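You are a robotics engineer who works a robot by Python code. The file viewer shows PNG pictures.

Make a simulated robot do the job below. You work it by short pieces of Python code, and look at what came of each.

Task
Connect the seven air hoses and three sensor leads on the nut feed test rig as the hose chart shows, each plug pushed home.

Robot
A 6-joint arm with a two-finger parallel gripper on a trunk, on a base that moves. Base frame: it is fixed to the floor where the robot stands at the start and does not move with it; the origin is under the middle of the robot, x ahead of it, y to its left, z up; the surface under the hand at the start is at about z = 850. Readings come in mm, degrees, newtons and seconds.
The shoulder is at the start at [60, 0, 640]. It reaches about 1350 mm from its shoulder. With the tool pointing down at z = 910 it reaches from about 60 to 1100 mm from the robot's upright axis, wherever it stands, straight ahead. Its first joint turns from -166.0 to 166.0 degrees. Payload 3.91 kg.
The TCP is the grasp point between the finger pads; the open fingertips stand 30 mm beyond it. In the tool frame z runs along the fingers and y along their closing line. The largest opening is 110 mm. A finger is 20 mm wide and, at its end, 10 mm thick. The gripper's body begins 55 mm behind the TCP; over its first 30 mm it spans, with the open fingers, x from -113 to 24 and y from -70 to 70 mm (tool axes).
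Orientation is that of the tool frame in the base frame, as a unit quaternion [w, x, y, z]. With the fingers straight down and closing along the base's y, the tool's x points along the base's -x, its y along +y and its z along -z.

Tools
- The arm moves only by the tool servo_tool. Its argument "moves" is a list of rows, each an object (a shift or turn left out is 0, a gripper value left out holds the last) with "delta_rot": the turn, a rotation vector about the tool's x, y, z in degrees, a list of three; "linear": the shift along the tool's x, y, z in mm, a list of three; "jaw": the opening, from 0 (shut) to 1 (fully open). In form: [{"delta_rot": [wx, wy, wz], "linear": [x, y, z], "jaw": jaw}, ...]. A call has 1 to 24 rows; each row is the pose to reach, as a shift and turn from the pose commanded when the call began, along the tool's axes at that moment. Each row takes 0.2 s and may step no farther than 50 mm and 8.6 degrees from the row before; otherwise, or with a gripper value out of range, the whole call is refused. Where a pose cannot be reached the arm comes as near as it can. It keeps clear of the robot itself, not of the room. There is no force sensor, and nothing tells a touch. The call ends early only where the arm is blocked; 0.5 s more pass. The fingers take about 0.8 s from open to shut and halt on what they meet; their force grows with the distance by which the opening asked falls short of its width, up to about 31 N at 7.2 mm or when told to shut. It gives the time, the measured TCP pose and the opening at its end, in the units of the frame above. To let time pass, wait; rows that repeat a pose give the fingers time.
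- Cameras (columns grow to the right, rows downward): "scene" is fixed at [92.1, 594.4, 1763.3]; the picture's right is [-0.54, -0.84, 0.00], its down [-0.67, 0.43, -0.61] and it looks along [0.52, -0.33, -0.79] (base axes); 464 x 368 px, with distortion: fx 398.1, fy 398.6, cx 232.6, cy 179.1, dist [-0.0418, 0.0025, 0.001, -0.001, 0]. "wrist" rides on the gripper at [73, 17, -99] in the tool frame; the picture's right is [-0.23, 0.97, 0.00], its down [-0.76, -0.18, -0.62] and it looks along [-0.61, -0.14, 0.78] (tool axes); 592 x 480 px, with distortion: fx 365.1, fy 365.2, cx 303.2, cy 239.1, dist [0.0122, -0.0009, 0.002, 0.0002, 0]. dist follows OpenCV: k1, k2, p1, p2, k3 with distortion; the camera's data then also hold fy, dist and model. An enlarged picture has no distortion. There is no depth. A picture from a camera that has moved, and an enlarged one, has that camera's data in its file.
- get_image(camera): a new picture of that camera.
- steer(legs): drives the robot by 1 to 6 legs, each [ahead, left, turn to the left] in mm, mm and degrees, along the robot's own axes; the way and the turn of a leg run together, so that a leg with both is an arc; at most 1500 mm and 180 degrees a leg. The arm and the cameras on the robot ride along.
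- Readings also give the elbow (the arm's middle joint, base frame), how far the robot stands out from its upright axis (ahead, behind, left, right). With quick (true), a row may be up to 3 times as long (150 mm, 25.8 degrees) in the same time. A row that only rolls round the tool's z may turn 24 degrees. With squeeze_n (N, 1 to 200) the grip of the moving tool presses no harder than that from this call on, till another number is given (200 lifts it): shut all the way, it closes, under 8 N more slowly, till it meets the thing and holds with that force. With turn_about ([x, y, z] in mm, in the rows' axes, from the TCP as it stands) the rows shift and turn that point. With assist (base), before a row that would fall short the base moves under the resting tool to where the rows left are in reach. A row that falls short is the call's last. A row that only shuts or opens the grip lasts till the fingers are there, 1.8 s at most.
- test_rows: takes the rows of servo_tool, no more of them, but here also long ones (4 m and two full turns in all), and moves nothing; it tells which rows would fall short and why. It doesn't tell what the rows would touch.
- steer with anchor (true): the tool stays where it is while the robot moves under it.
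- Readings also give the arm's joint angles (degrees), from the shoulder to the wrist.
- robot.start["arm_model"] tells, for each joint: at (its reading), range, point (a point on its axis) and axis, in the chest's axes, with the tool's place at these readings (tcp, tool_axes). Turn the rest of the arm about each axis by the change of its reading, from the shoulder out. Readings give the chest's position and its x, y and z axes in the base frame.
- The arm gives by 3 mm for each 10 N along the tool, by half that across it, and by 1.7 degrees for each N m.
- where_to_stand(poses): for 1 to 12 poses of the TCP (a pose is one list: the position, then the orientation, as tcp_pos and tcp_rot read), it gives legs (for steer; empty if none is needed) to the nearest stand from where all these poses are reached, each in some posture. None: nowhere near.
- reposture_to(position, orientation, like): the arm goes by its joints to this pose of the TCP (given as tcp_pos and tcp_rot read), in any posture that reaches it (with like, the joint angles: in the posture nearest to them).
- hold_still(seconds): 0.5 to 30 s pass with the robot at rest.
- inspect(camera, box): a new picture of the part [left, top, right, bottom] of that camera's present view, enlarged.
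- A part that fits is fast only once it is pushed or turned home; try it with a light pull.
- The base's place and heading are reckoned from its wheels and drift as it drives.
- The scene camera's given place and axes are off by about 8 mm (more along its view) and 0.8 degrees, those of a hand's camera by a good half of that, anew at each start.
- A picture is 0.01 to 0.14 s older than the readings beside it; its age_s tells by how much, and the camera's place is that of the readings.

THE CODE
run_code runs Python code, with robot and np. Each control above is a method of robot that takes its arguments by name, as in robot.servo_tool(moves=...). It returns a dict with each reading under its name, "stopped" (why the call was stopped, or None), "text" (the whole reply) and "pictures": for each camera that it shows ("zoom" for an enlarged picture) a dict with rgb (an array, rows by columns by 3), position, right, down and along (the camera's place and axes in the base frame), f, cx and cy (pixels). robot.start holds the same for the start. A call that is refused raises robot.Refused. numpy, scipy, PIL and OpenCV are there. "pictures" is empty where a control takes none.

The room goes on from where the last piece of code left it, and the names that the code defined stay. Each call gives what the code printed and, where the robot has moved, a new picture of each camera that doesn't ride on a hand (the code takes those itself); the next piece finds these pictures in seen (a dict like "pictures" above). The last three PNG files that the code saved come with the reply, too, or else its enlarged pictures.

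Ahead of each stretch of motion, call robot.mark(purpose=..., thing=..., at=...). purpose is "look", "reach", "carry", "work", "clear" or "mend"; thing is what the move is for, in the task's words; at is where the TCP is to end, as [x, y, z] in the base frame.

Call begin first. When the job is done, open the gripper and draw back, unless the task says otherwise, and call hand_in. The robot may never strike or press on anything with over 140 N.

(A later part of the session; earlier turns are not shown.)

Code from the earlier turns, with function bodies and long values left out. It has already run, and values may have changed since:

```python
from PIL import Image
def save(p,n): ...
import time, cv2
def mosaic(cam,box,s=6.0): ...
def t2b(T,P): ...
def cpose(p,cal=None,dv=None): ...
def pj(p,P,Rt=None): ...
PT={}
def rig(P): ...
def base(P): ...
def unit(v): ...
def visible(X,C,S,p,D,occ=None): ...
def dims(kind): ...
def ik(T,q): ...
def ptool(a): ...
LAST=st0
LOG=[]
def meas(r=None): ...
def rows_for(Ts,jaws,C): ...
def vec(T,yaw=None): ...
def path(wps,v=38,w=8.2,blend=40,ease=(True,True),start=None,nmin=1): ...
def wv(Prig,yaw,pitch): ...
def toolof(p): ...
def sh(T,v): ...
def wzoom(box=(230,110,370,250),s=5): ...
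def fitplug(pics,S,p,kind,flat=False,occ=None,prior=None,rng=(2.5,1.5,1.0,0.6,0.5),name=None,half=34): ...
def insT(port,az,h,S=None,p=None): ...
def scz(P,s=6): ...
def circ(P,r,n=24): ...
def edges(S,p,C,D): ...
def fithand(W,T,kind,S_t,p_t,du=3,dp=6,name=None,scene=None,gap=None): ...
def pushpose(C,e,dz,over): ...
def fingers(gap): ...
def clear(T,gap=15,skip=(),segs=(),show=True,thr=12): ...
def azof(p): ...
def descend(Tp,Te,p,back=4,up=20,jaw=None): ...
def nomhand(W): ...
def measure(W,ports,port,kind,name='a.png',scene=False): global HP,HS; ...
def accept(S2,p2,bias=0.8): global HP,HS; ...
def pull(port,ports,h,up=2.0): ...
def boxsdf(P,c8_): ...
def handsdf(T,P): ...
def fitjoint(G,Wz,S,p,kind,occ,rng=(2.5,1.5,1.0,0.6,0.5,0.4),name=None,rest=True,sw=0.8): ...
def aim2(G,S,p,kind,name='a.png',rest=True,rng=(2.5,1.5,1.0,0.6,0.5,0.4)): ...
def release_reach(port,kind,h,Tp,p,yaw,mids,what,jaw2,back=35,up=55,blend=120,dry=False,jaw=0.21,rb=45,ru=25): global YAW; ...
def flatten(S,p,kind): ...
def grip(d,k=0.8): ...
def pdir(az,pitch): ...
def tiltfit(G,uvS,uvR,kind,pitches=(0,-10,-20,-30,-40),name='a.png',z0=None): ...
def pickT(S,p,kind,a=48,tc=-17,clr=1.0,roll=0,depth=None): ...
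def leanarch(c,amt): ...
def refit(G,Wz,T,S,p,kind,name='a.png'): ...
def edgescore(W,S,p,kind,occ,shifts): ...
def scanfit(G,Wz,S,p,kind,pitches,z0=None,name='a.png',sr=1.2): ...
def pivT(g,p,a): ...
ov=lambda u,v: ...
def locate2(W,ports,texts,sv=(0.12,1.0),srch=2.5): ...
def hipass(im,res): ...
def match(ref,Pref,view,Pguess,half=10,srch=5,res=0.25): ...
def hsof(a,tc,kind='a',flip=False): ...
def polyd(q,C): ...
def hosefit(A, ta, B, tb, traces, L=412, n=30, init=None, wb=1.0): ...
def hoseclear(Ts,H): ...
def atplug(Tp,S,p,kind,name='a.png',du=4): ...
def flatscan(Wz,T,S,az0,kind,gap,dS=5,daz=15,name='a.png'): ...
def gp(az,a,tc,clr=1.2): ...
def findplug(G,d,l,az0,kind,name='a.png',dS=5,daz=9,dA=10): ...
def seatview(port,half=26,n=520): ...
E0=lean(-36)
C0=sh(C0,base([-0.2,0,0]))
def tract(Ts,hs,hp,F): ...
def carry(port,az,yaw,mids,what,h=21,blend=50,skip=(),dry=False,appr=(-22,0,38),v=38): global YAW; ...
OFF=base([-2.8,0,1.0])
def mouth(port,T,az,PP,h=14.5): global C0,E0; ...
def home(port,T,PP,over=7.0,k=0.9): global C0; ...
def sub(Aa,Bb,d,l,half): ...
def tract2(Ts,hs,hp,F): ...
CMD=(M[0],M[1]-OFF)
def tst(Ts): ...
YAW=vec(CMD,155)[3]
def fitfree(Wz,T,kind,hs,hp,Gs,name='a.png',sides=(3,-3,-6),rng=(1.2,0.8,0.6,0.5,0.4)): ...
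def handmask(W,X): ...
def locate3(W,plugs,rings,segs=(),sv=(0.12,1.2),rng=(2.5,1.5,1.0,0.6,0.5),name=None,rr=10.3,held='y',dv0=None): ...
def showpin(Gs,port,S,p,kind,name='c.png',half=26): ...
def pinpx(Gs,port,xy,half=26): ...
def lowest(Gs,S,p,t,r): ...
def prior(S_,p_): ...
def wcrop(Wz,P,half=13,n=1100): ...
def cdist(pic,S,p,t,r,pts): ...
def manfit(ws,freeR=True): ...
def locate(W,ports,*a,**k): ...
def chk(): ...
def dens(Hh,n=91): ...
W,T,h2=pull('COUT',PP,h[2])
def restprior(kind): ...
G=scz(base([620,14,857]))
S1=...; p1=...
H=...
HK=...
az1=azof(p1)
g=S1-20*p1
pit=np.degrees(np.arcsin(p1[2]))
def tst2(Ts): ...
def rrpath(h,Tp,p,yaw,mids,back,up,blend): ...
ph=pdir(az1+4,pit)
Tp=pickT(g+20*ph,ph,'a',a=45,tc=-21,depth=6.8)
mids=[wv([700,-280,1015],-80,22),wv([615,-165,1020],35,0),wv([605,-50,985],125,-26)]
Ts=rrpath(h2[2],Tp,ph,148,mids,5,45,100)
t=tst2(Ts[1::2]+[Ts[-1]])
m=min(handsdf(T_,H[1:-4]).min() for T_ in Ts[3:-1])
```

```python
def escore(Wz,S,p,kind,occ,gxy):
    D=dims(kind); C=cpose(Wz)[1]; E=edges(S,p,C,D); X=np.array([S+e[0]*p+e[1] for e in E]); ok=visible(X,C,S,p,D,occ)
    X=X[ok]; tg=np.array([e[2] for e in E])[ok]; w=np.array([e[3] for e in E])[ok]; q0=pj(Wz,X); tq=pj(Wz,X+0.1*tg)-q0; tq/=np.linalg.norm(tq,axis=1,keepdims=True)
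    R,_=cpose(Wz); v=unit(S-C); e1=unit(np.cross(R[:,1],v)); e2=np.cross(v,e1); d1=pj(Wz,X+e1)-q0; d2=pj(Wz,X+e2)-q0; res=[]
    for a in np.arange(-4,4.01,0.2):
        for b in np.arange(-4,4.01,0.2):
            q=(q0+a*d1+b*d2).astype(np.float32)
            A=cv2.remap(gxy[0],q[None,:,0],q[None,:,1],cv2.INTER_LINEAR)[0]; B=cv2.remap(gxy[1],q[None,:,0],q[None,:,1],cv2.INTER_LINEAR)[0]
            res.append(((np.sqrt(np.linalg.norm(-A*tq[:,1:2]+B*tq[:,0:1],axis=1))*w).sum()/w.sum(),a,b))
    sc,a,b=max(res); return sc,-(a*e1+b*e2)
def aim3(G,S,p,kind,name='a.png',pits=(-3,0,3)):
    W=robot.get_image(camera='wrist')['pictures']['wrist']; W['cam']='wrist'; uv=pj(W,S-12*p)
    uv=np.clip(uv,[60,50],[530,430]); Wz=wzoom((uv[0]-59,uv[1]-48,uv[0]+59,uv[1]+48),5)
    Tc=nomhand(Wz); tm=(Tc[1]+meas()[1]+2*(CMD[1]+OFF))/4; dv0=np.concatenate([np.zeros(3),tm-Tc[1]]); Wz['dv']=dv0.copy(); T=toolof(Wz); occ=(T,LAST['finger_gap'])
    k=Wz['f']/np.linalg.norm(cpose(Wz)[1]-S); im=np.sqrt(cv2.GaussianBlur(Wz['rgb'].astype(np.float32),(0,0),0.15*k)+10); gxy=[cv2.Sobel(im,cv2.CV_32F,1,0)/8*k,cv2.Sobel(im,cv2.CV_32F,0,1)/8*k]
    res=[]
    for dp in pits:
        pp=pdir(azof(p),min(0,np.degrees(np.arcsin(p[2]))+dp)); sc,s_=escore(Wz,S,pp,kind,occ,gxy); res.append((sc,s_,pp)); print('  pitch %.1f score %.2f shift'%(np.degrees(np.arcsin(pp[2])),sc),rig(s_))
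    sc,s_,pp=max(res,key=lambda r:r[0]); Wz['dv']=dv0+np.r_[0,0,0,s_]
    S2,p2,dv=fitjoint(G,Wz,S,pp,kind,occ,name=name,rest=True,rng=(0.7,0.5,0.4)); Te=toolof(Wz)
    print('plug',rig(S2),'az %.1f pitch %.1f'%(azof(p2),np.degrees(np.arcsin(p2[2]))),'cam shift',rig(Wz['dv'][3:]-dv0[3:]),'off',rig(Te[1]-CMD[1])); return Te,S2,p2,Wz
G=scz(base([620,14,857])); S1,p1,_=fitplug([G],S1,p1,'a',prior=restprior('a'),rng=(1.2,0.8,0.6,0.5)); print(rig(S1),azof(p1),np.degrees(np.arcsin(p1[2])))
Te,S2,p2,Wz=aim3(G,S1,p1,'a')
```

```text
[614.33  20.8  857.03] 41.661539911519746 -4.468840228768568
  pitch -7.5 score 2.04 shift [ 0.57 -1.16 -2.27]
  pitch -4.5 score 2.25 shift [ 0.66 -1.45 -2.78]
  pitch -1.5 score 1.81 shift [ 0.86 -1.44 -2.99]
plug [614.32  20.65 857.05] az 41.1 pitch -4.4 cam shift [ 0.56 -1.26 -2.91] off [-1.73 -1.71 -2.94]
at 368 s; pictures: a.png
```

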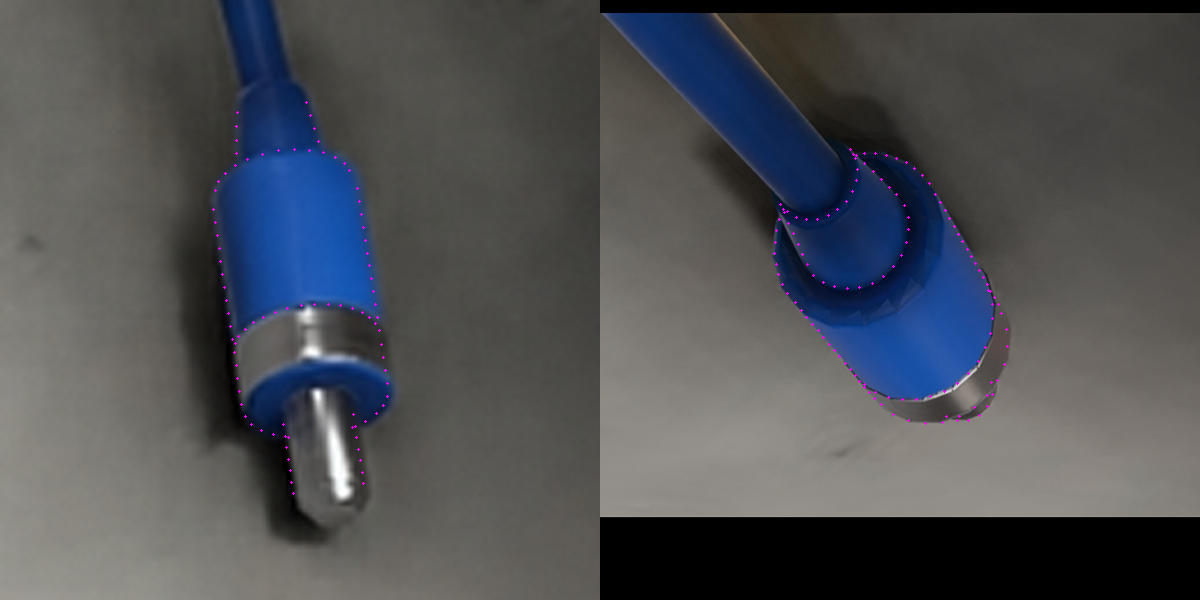

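```python
S1,p1=S2,p2; az1=azof(p1); g=S1-20*p1; pit=np.degrees(np.arcsin(p1[2]))
ph=pdir(az1+4.5,pit); Tp=pickT(g+20*ph,ph,'a',a=45.5,tc=-21,depth=6.8); HS,HP=(g+20*ph-Tp[1])@Tp[0],ph@Tp[0]
descend(Tp,Te,ph,back=2); chk()
d=atplug(Tp,S1,p1,'a')
```

```text
t 368.6 tcp [637.79  -3.46 883.1 ] err [-2.9  -2.92 -0.88] [0.03 0.11 0.23] gap 23.4 q [  -6.6   10.7  102.7   24.6   99.8 -144.9]
score 2.80 plug is off by (side, up) -1.27 -0.58 dir [0.43 0.17 0.4 ]
at 369 s; pictures: scene, a.png
```

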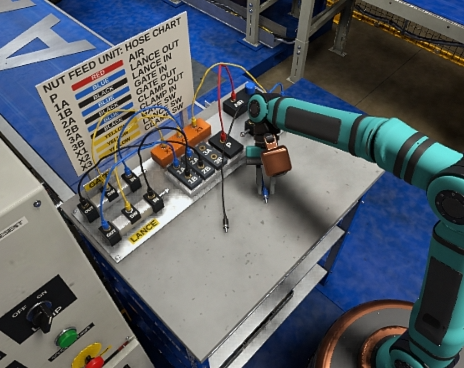

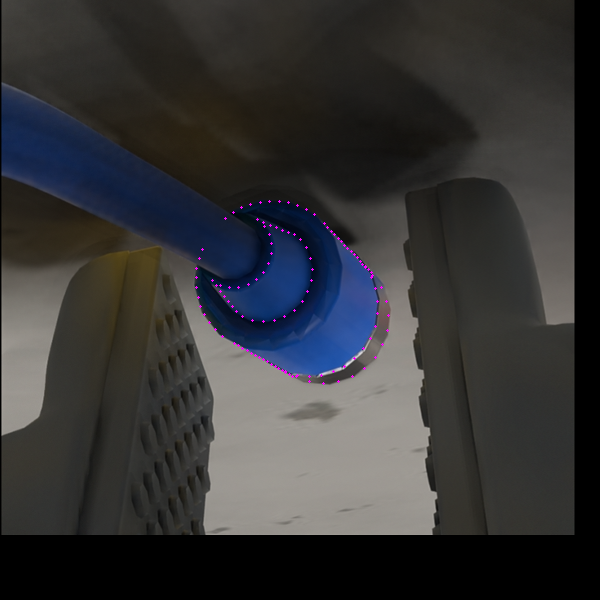

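```python
grip(d)
Wz=wzoom(); T=nomhand(Wz); S2,p2=fithand(Wz,T,'a',HS,HP,name='a.png',dp=3); accept(S2,p2,0.5)
def tipclear(Ts,Hh):
    Hd=dens(Hh); out=[]
    for T_ in Ts:
        P=np.vstack([t2b(T_,fingers(14)),[t2b(T_,HS+t*HP) for t in (-30,-20,-10,0,12)]]); out.append(round(np.linalg.norm(P[:,None]-Hd[None],axis=2).min()))
    return out
c=vec(CMD,YAW)
mids=[c+[0,0,55,0,0,12],wv([690,12,1015],165,8),wv([775,35,1035],182,32)]
Ts=carry('3A',5,189,mids,'x',blend=50,appr=(0,0,62),dry=True); print(tst(Ts[:24]))
print(tipclear(Ts,HK)); print([round(handsdf(T_,dens(HK)).min()) for T_ in Ts])
```

```text
t 369.2 tcp [638.17  -2.73 880.2 ] err [-3.22 -2.94 -3.31] [0.05 0.23 0.14] gap 13.4 q [  -6.7   10.7  102.6   24.6   99.8 -144.8]
grid a 45.5 u -0.15 y 0.3 score 2.47 (alt a 48.5: 2.01) -> a 45.9 S [-9.54  0.36 40.12] side -0.1
16 rows {} joint margin [144.  85.  45. 141.  16.  10.] min|J5| 30.0 max step [2. 3. 3. 5. 9. 4.]
arches {'1B': (27, 12), '2A': (23, 13), '2B': (25, 15)}
[[ 641.    0.  902.  148.   -0.  -37.]
 [ 652.    3.  955.  152.   -0.  -21.]
 [ 671.    7.  985.  158.   -0.   -6.]
 [ 695.   13. 1013.  166.   -0.    8.]
 [ 739.   25. 1027.  175.    0.   22.]
 [ 796.   36. 1028.  184.    0.   35.]
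 [ 833.   39.  983.  189.    0.   43.]]
{('fing', 'valves'): 5.5}
arches {'1B': (29, 0), '2A': (23, 0), '2B': (14, 0)}
every row is in reach
[93, 93, 91, 86, 81, 77, 70, 61, 45, 34, 44, 53, 43, 34, 30, 27]
[52, 65, 75, 78, 74, 71, 66, 60, 53, 46, 39, 50, 29, 17, 12, 8]
at 369 s; pictures: scene, a.png
```

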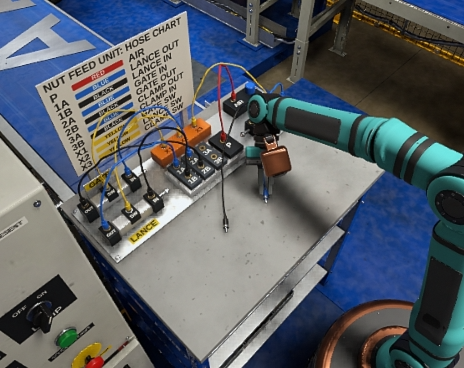

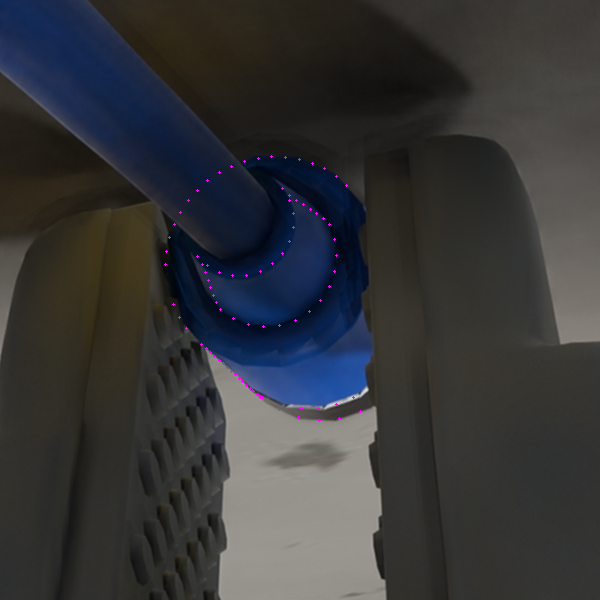

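```python
W,PP=carry('3A',5,189,mids,'free plug of the CLAMP OUT hose',blend=50,appr=(0,0,62)); chk()
save(mosaic('scene',[130,40,330,250],4),'a.png')
```

```text
16 rows {} joint margin [144.  85.  45. 141.  16.  10.] min|J5| 30.0 max step [2. 3. 3. 5. 9. 4.]
arches {'1B': (27, 12), '2A': (23, 13), '2B': (25, 15)}
t 372.9 tcp [833.13  36.58 950.7 ] err [-0.32 -2.63 -2.74] [ 0.15  0.24 -0.15] gap 13.4 q [ -19.5    5.1  102.7  -14.9   30.  -159.1]
{}
at 373 s; pictures: scene, b.png, a.png
```

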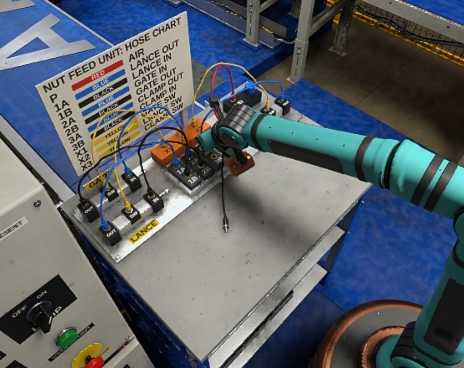

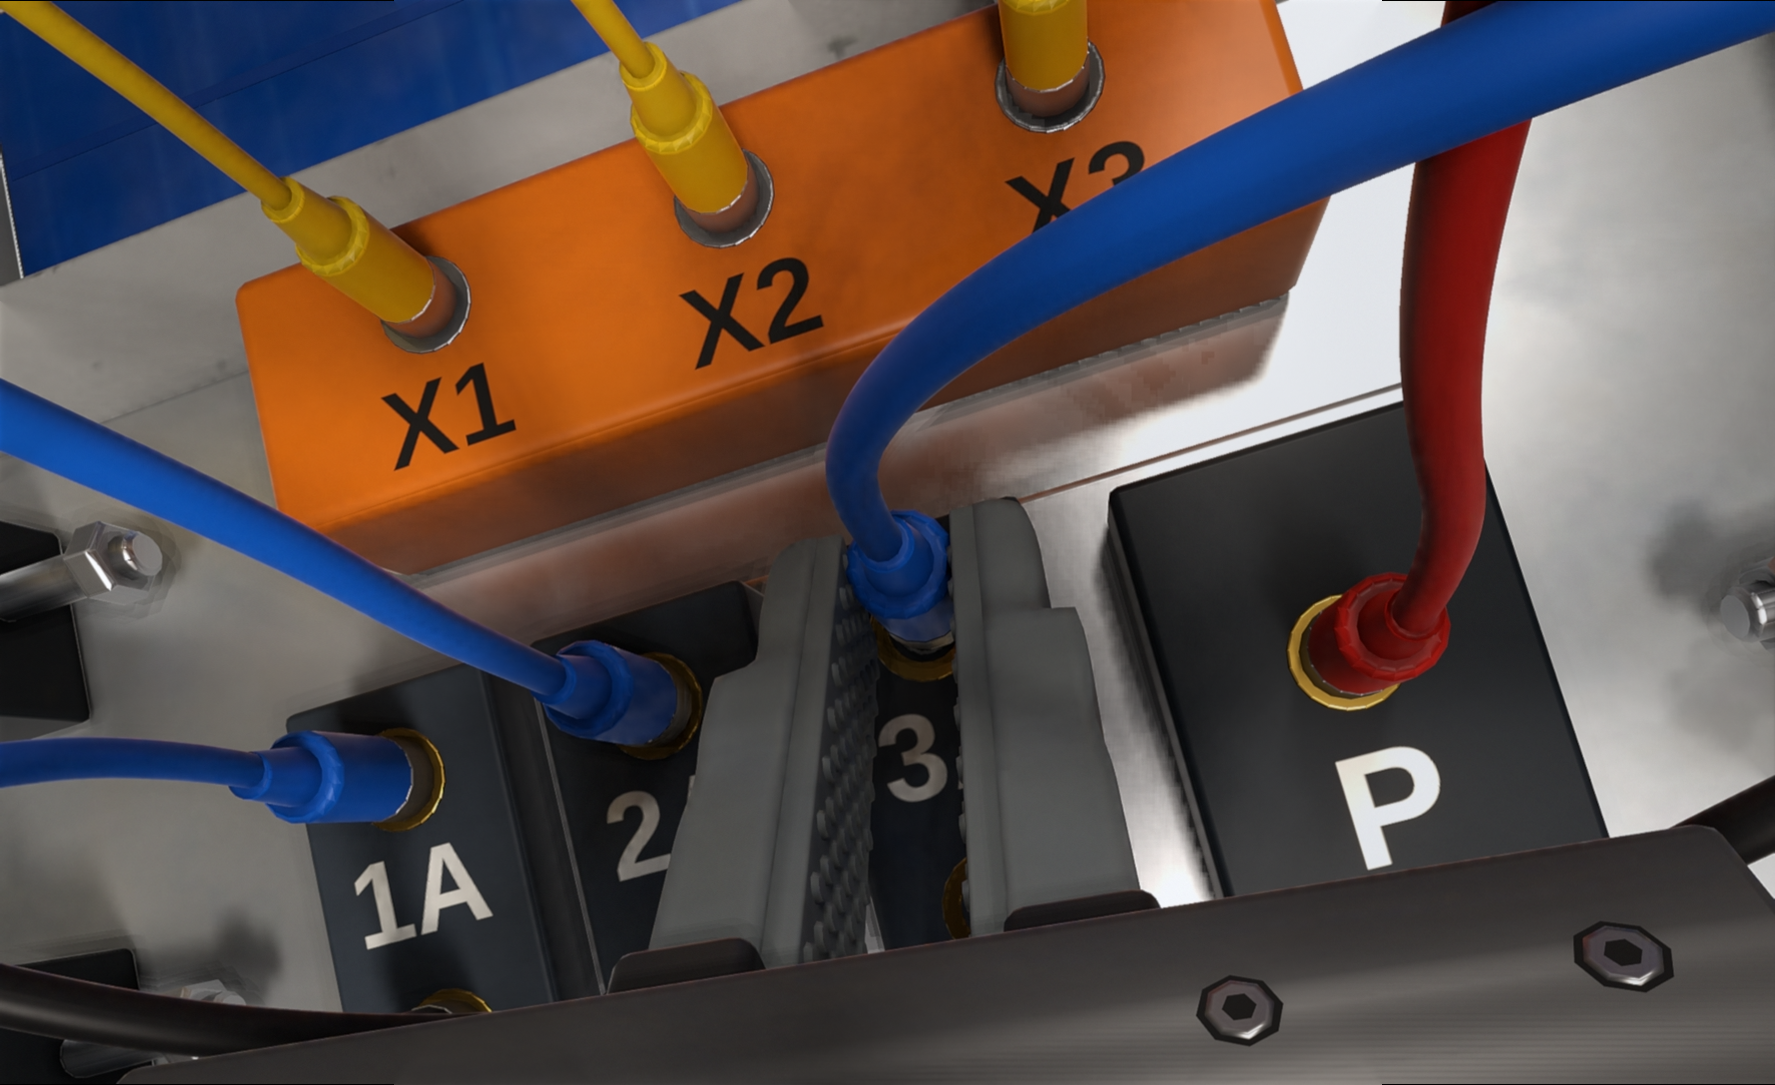

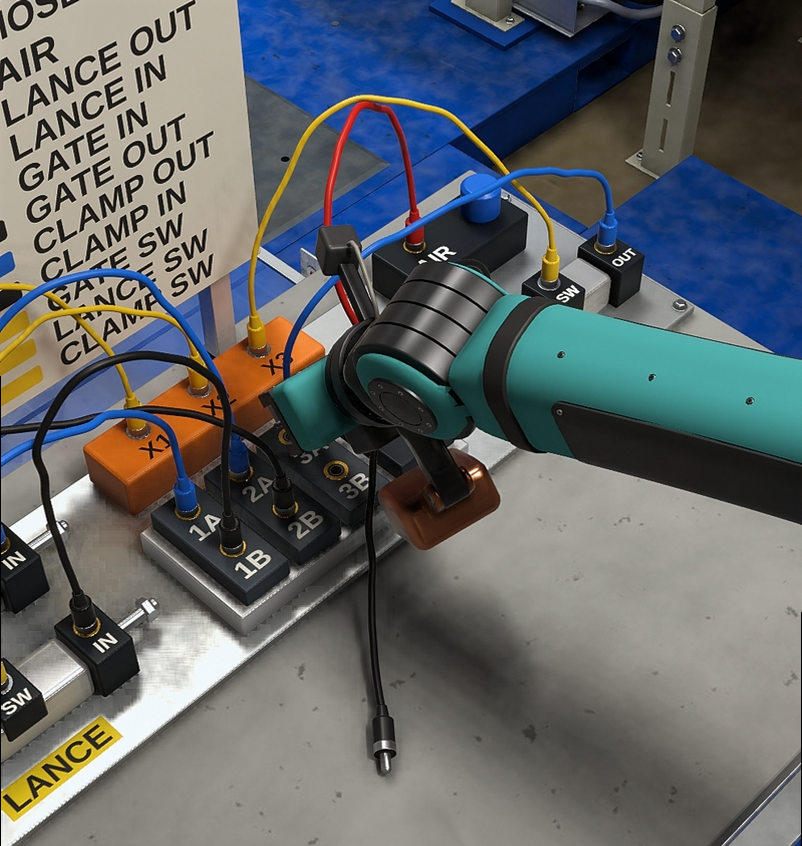

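```python
PP={'x1':(915,111,0,10),'x2':(915,52,0,10),'a1':(832,137,0,11),'p':(806,-27,0,8)}
T,S2,p2,Wz=measure(W,PP,'3A','a')
Wc=mosaic('wrist',[265,160,345,235],6); Wc['dv']=W['dv']; I,M=wcrop(Wc,t2b(T,HS-15*HP),half=15,n=1100)
for r in (9.8,6.3):
    for u in pj(Wc,circ(PT['3A'],r,60)): cv2.circle(I,tuple(int(x) for x in M@np.r_[u,1]),2,(0,255,0),-1)
for x in range(0,1100,100):
    cv2.line(I,(x,0),(x,12),(255,255,255),2); cv2.line(I,(0,x),(12,x),(255,255,255),2)
Image.fromarray(I).save('b.png'); print(dims('a'))
```

```text
dv [-0.06  0.01  0.13  0.58 -0.85 -0.31] {'x1': (0.99, 0.15), 'x2': (0.99, 0.1), 'a1': (0.98, 0.09), 'p': (1.0, 0.17)}
off [-2.21 -3.46 -2.92] [-0.12  0.28 -0.1 ] nominal a 46.4 [-9.54  0.36 40.12]
grid a 44.9 u 0.25 y 0.3 score 2.24 (alt a 41.9: 2.14) -> a 44.9 S [-9.76  0.23 40.09] side -0.1
tip rel port: nominal [ 0.35 -3.6   4.99] fit [-0.12 -3.4   4.87] tilt [-1.76  0.14]
{'rb': 7.3, 'rp': 3.5, 'r1': 4.7, 'r2': 3.4}
at 373 s; pictures: a.png, b.png
```

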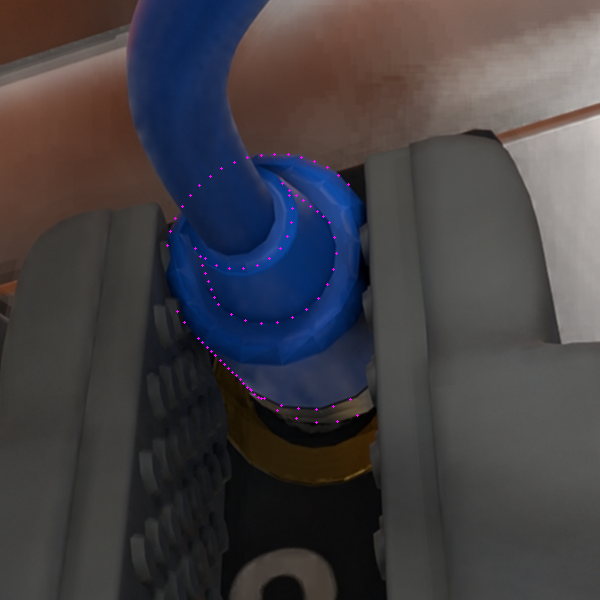

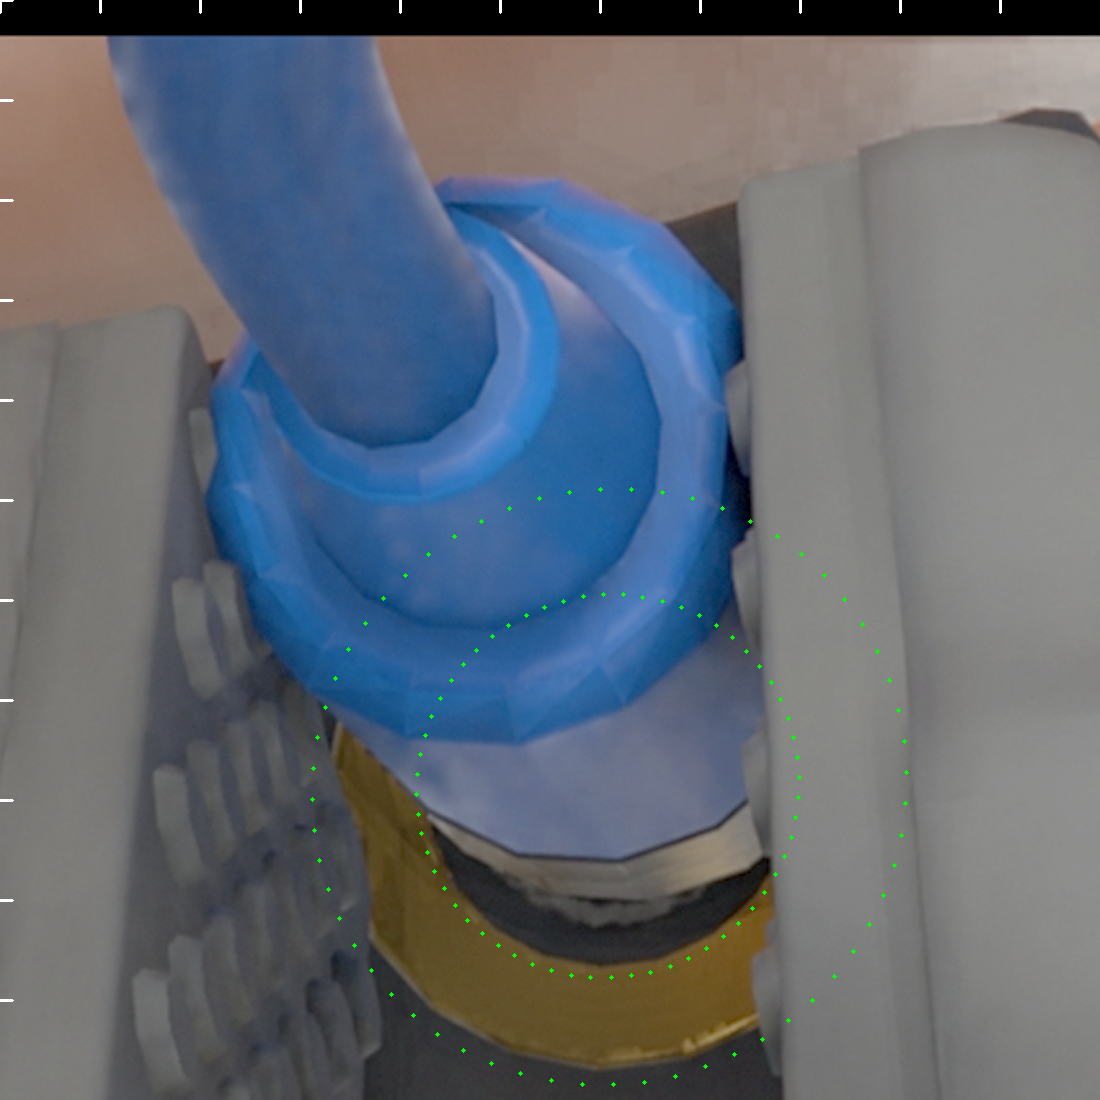

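```python
a_=np.degrees(np.arctan2(p2[2],-p2[0]))+0.4; HP=ptool(a_); HS=S2-25*p2+25*HP
PP={'x1':(915,111,0,10),'x2':(915,52,0,10),'a1':(832,137,0,11),'p':(807,-27,0,7)}
W,T,h=mouth('3A',T,5,PP); chk()
Gs=scz(PT['3A']+[0,0,10]); showpin(Gs,'3A',t2b(T,HS),T[0]@HP,'a')
```

```text
{('fing', 'valves'): 5.5}
t 374.0 tcp [831.38  40.31 947.3 ] err [-0.81 -2.38 -3.29] [ 0.07  0.37 -0.21] gap 13.4 q [ -20.     4.8  103.8  -16.7   28.2 -157. ]
dv [-0.02 -0.02  0.01  1.32 -0.38  0.51] {'x1': (0.99, 0.1), 'x2': (0.99, 0.07), 'a1': (0.98, 0.16), 'p': (1.0, 0.1)}
  h [-0.51  0.7  14.44] defl [-2.7  -2.75 -2.97] [-0.15  0.31 -0.07]
tip [-0.51  0.69  2.44]
at 374 s; pictures: scene, w.png, c.png
```

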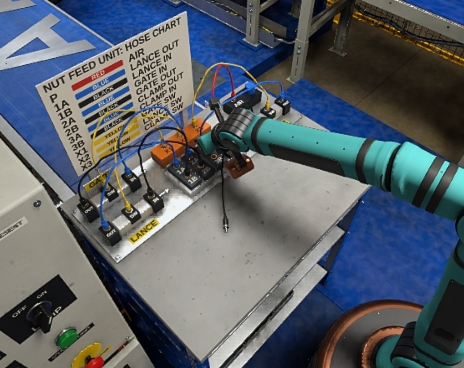

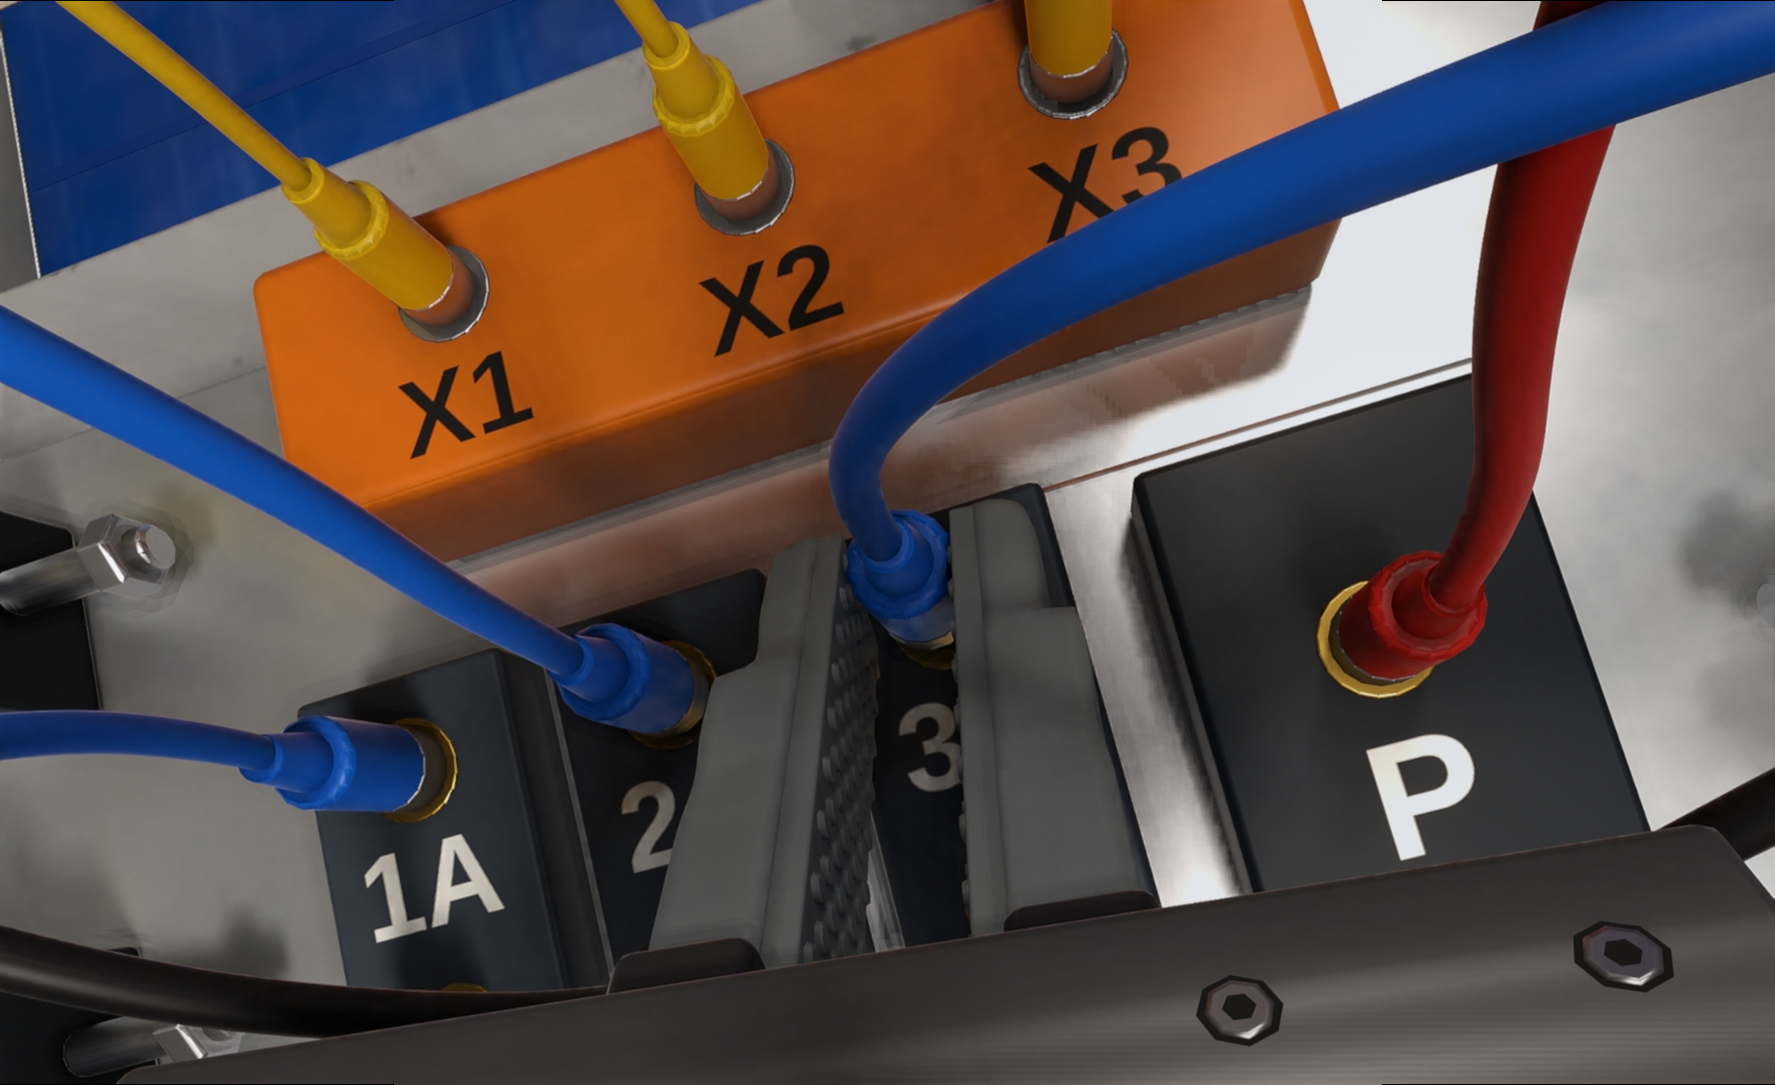

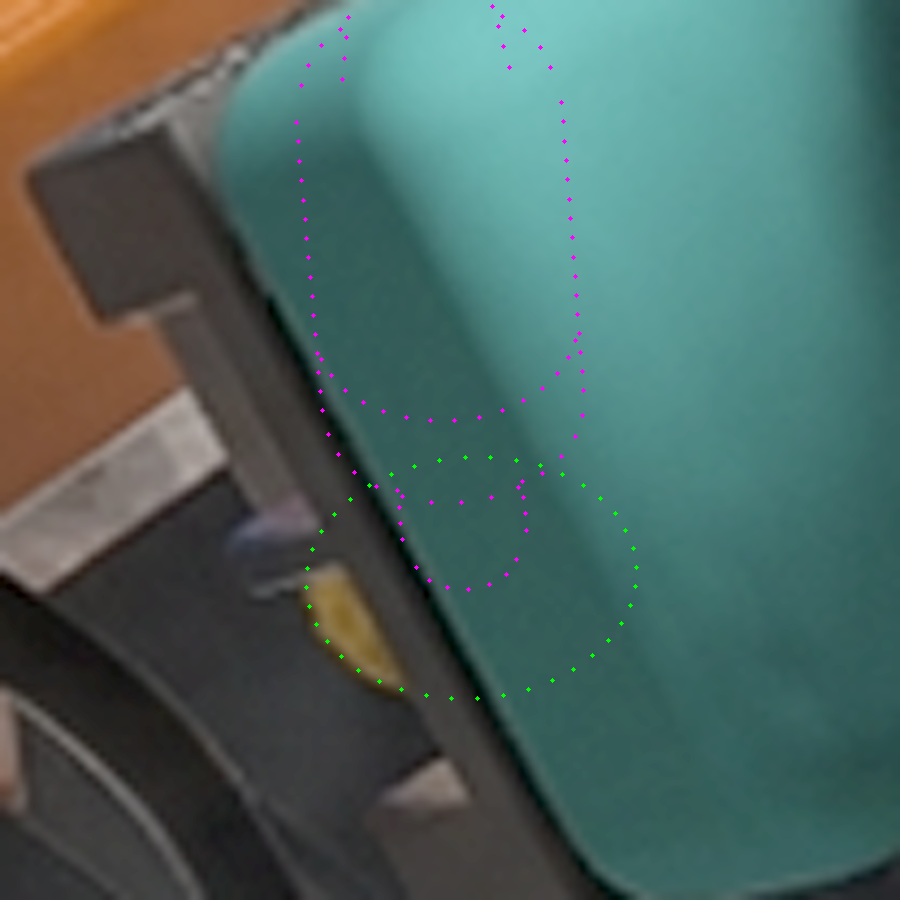

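```python
W,T,h=home('3A',T,PP); chk()
```

```text
t 375.6 tcp [831.55  40.16 934.6 ] err [-2.96 -1.72  5.47] [-0.13 -0.34 -0.11] gap 13.4 q [ -19.9    5.2  105.   -18.4   26.1 -155.4]
dv [-0.02  0.04  0.05  0.41 -0.64  0.62] {'x1': (0.99, 0.1), 'x2': (0.99, 0.15), 'a1': (0.98, 0.17), 'p': (1.0, 0.13)}
  h [ 0.11 -0.51  2.03] defl [-4.79 -2.97  5.83] [-0.43 -0.29 -0.13]
at 376 s; pictures: scene, w.png
```

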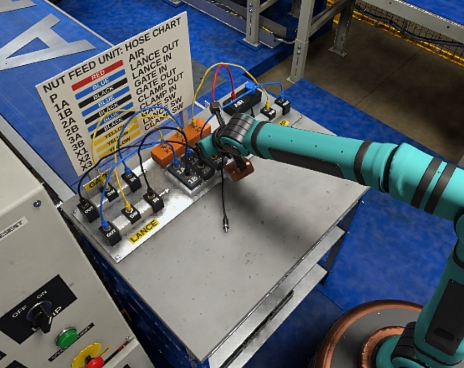

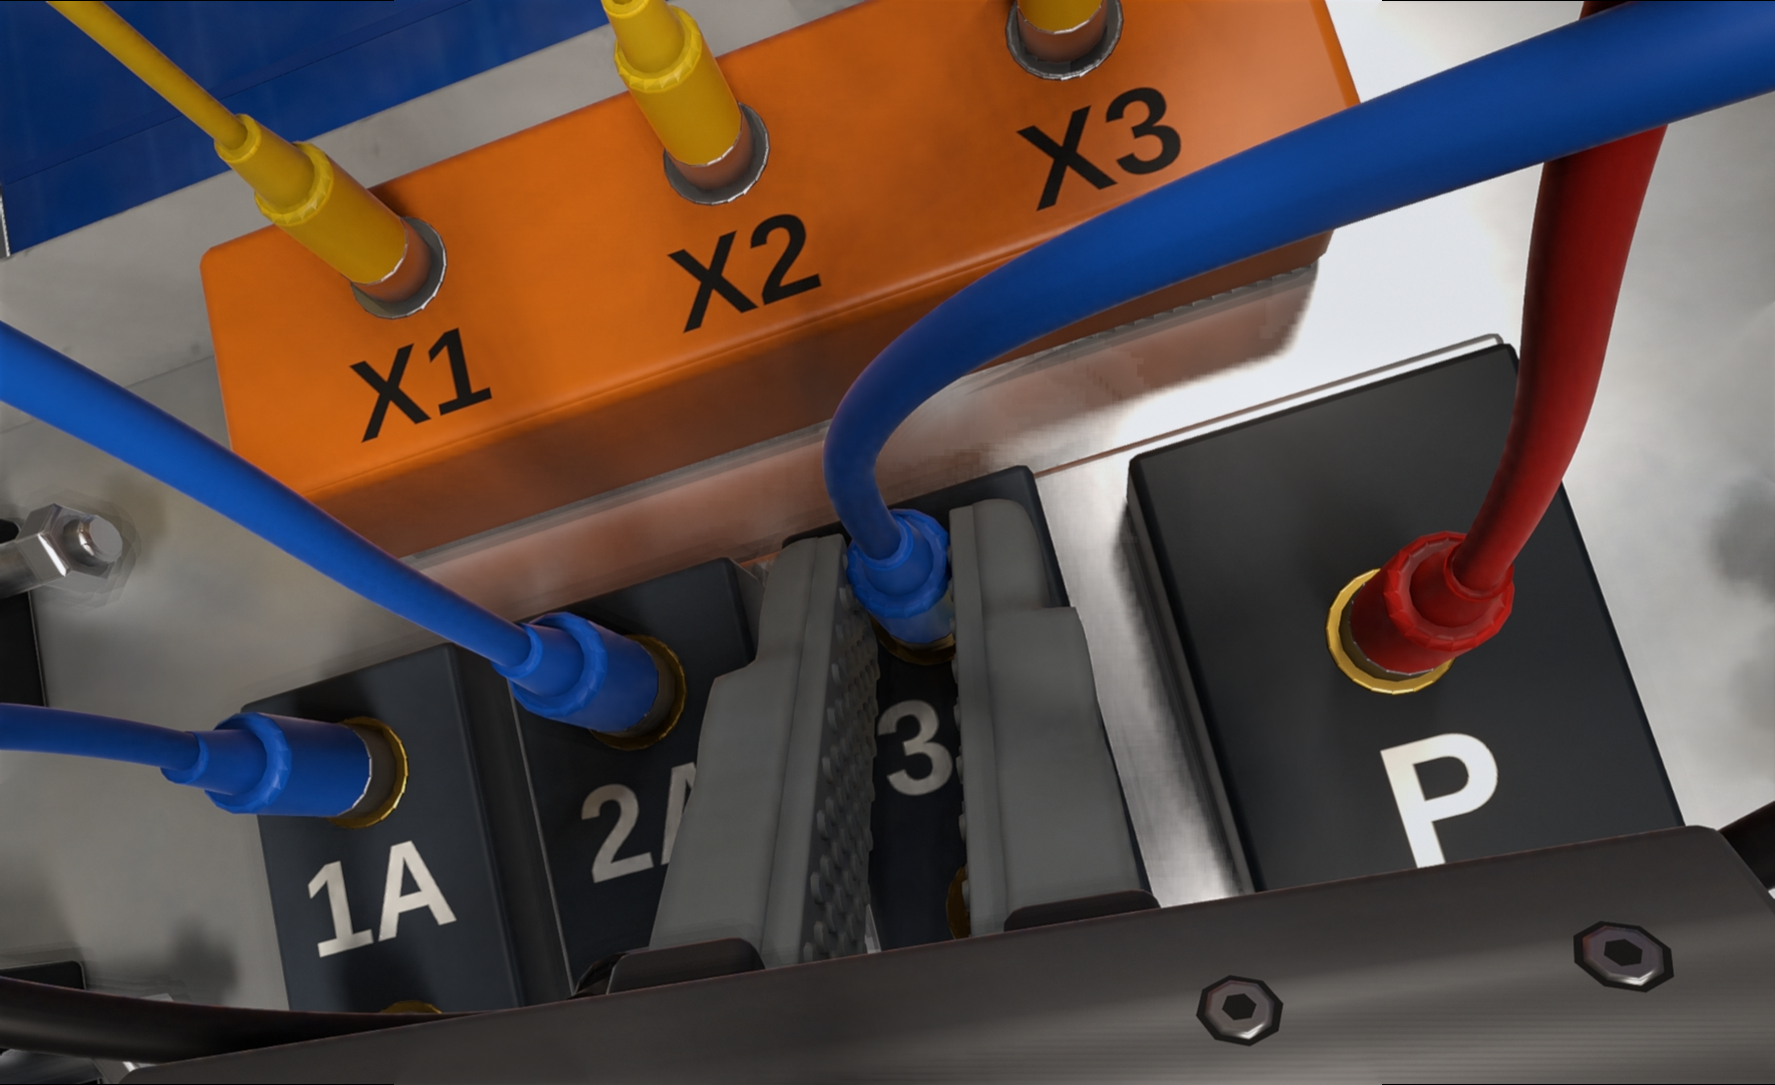

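```python
Gs=scz(PT['3A']+[0,0,10]); showpin(Gs,'3A',t2b(T,HS),T[0]@HP,'a')
Wc=mosaic('wrist',[265,160,345,235],6); Wc['dv']=W['dv']; I,M=wcrop(Wc,t2b(T,HS-15*HP),half=15,n=1100)
for r in (9.6,):
    for u in pj(Wc,circ(PT['3A'],r,60)): cv2.circle(I,tuple(int(x) for x in M@np.r_[u,1]),2,(0,255,0),-1)
Image.fromarray(I).save('b.png'); clear(T,14,thr=12); print(handsdf(T,dens(HK)).min())
print([ (rig(l[0][1]).round(1),rig(l[1][1]).round(1)) for l in LOG[-7:]])
```

```text
{('fing', 'valves'): 8.4}
4.892212538839125
[(array([ 661.5, -228. , 1017.3]), array([ 661.2, -229.6, 1014.2])), (array([644.8,  -6.1, 925.1]), array([643.2,  -7. , 922.6])), (array([640.7,  -0.5, 884. ]), array([637.8,  -3.5, 883.1])), (array([641.4,   0.2, 883.5]), array([638.2,  -2.7, 880.2])), (array([833.5,  39.2, 953.4]), array([833.1,  36.6, 950.7])), (array([832.2,  42.7, 950.6]), array([831.4,  40.3, 947.3])), (array([834.5,  41.9, 929.1]), array([831.5,  40.2, 934.6]))]
at 376 s; pictures: c.png, b.png
```

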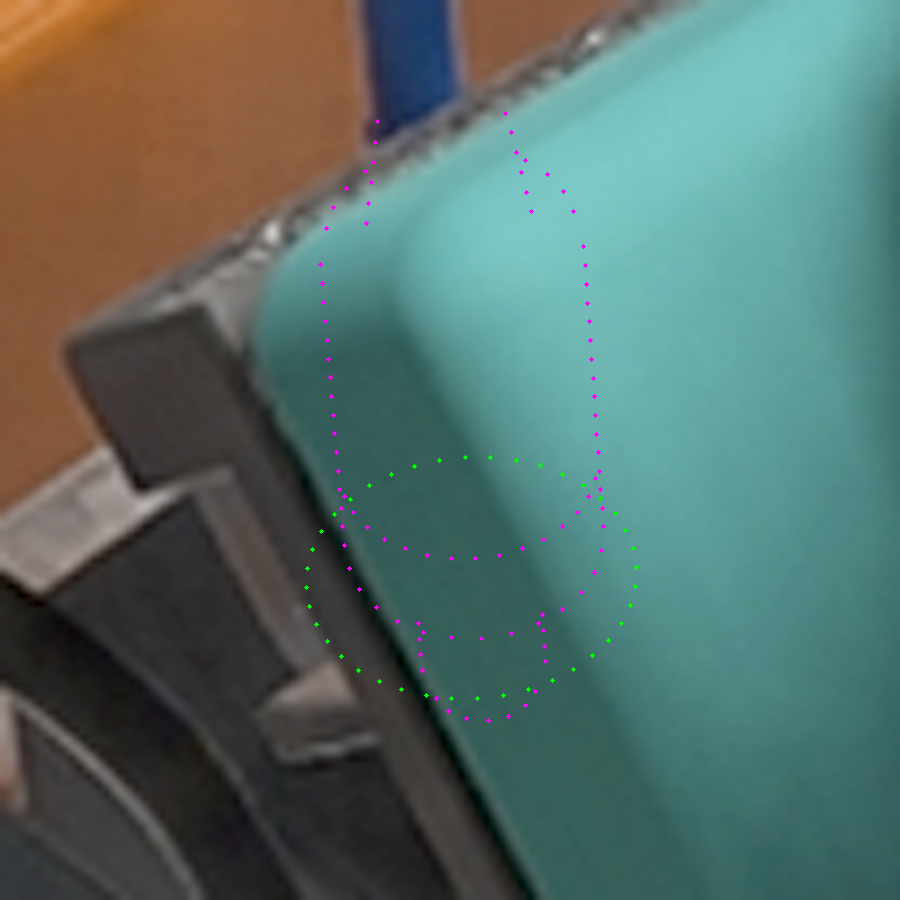

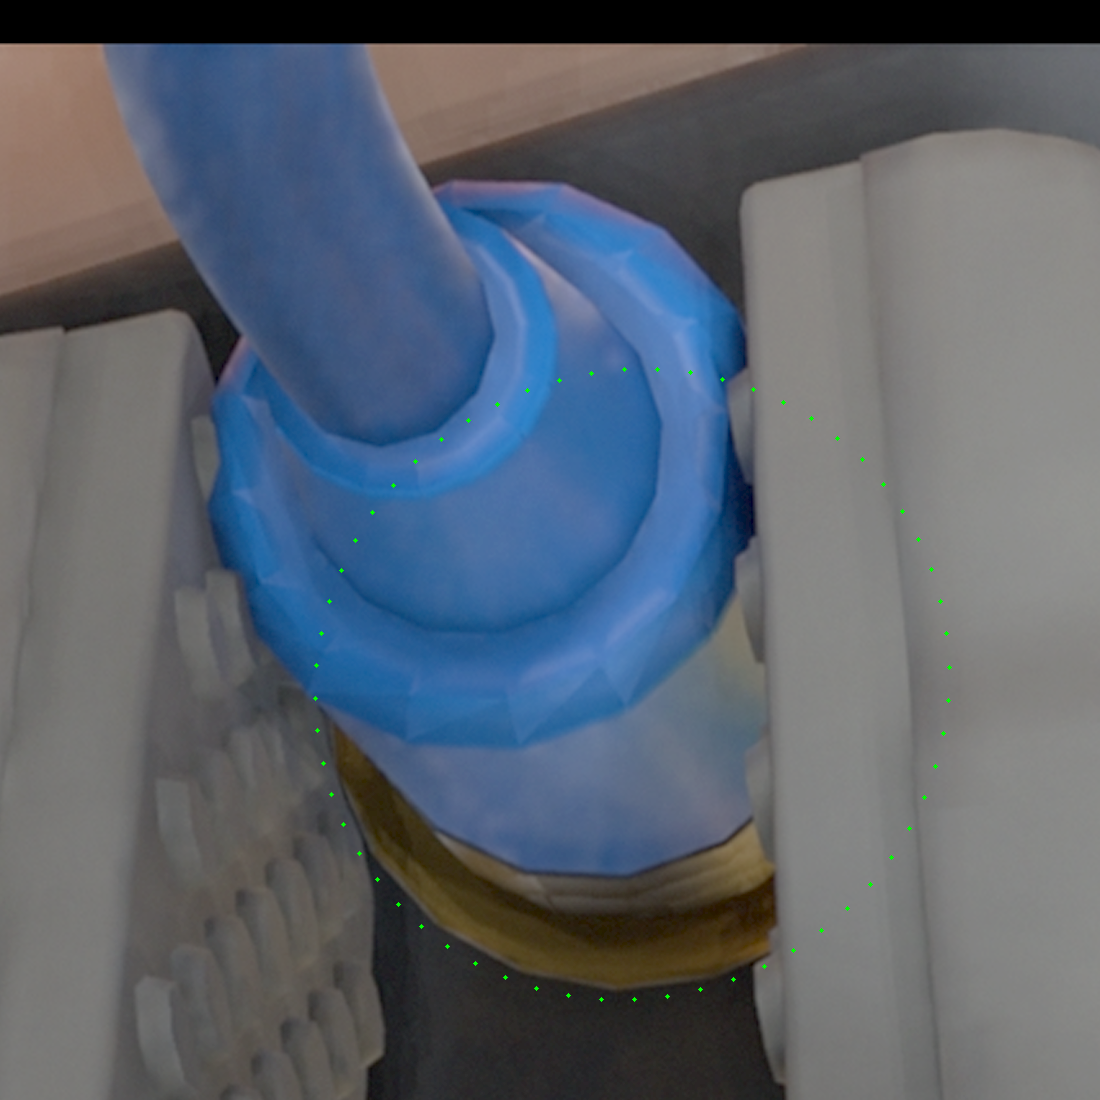

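```python
W,T,h2=pull('3A',PP,h[2],up=2.3); chk()
Wc=mosaic('wrist',[265,160,345,235],6); Wc['dv']=W['dv']; I,M=wcrop(Wc,t2b(T,HS-15*HP),half=15,n=1100); Image.fromarray(I).save('b.png')
```

```text
t 376.4 tcp [830.58  38.75 935.5 ] err [-1.42 -3.35 -4.96] [-0.26  0.57 -0.34] gap 13.4 q [ -20.     5.2  104.5  -18.1   27.4 -155.7]
dv [-0.01 -0.02  0.08  1.17 -0.61  1.13] {'x1': (0.99, 0.11), 'x2': (0.99, 0.11), 'a1': (0.98, 0.1), 'p': (1.0, 0.13)}
  h [ 0.23 -0.44  2.15] defl [-1.66 -3.   -5.08] [-0.55  0.53 -0.25]
at 376 s; pictures: scene, w.png, b.png
```

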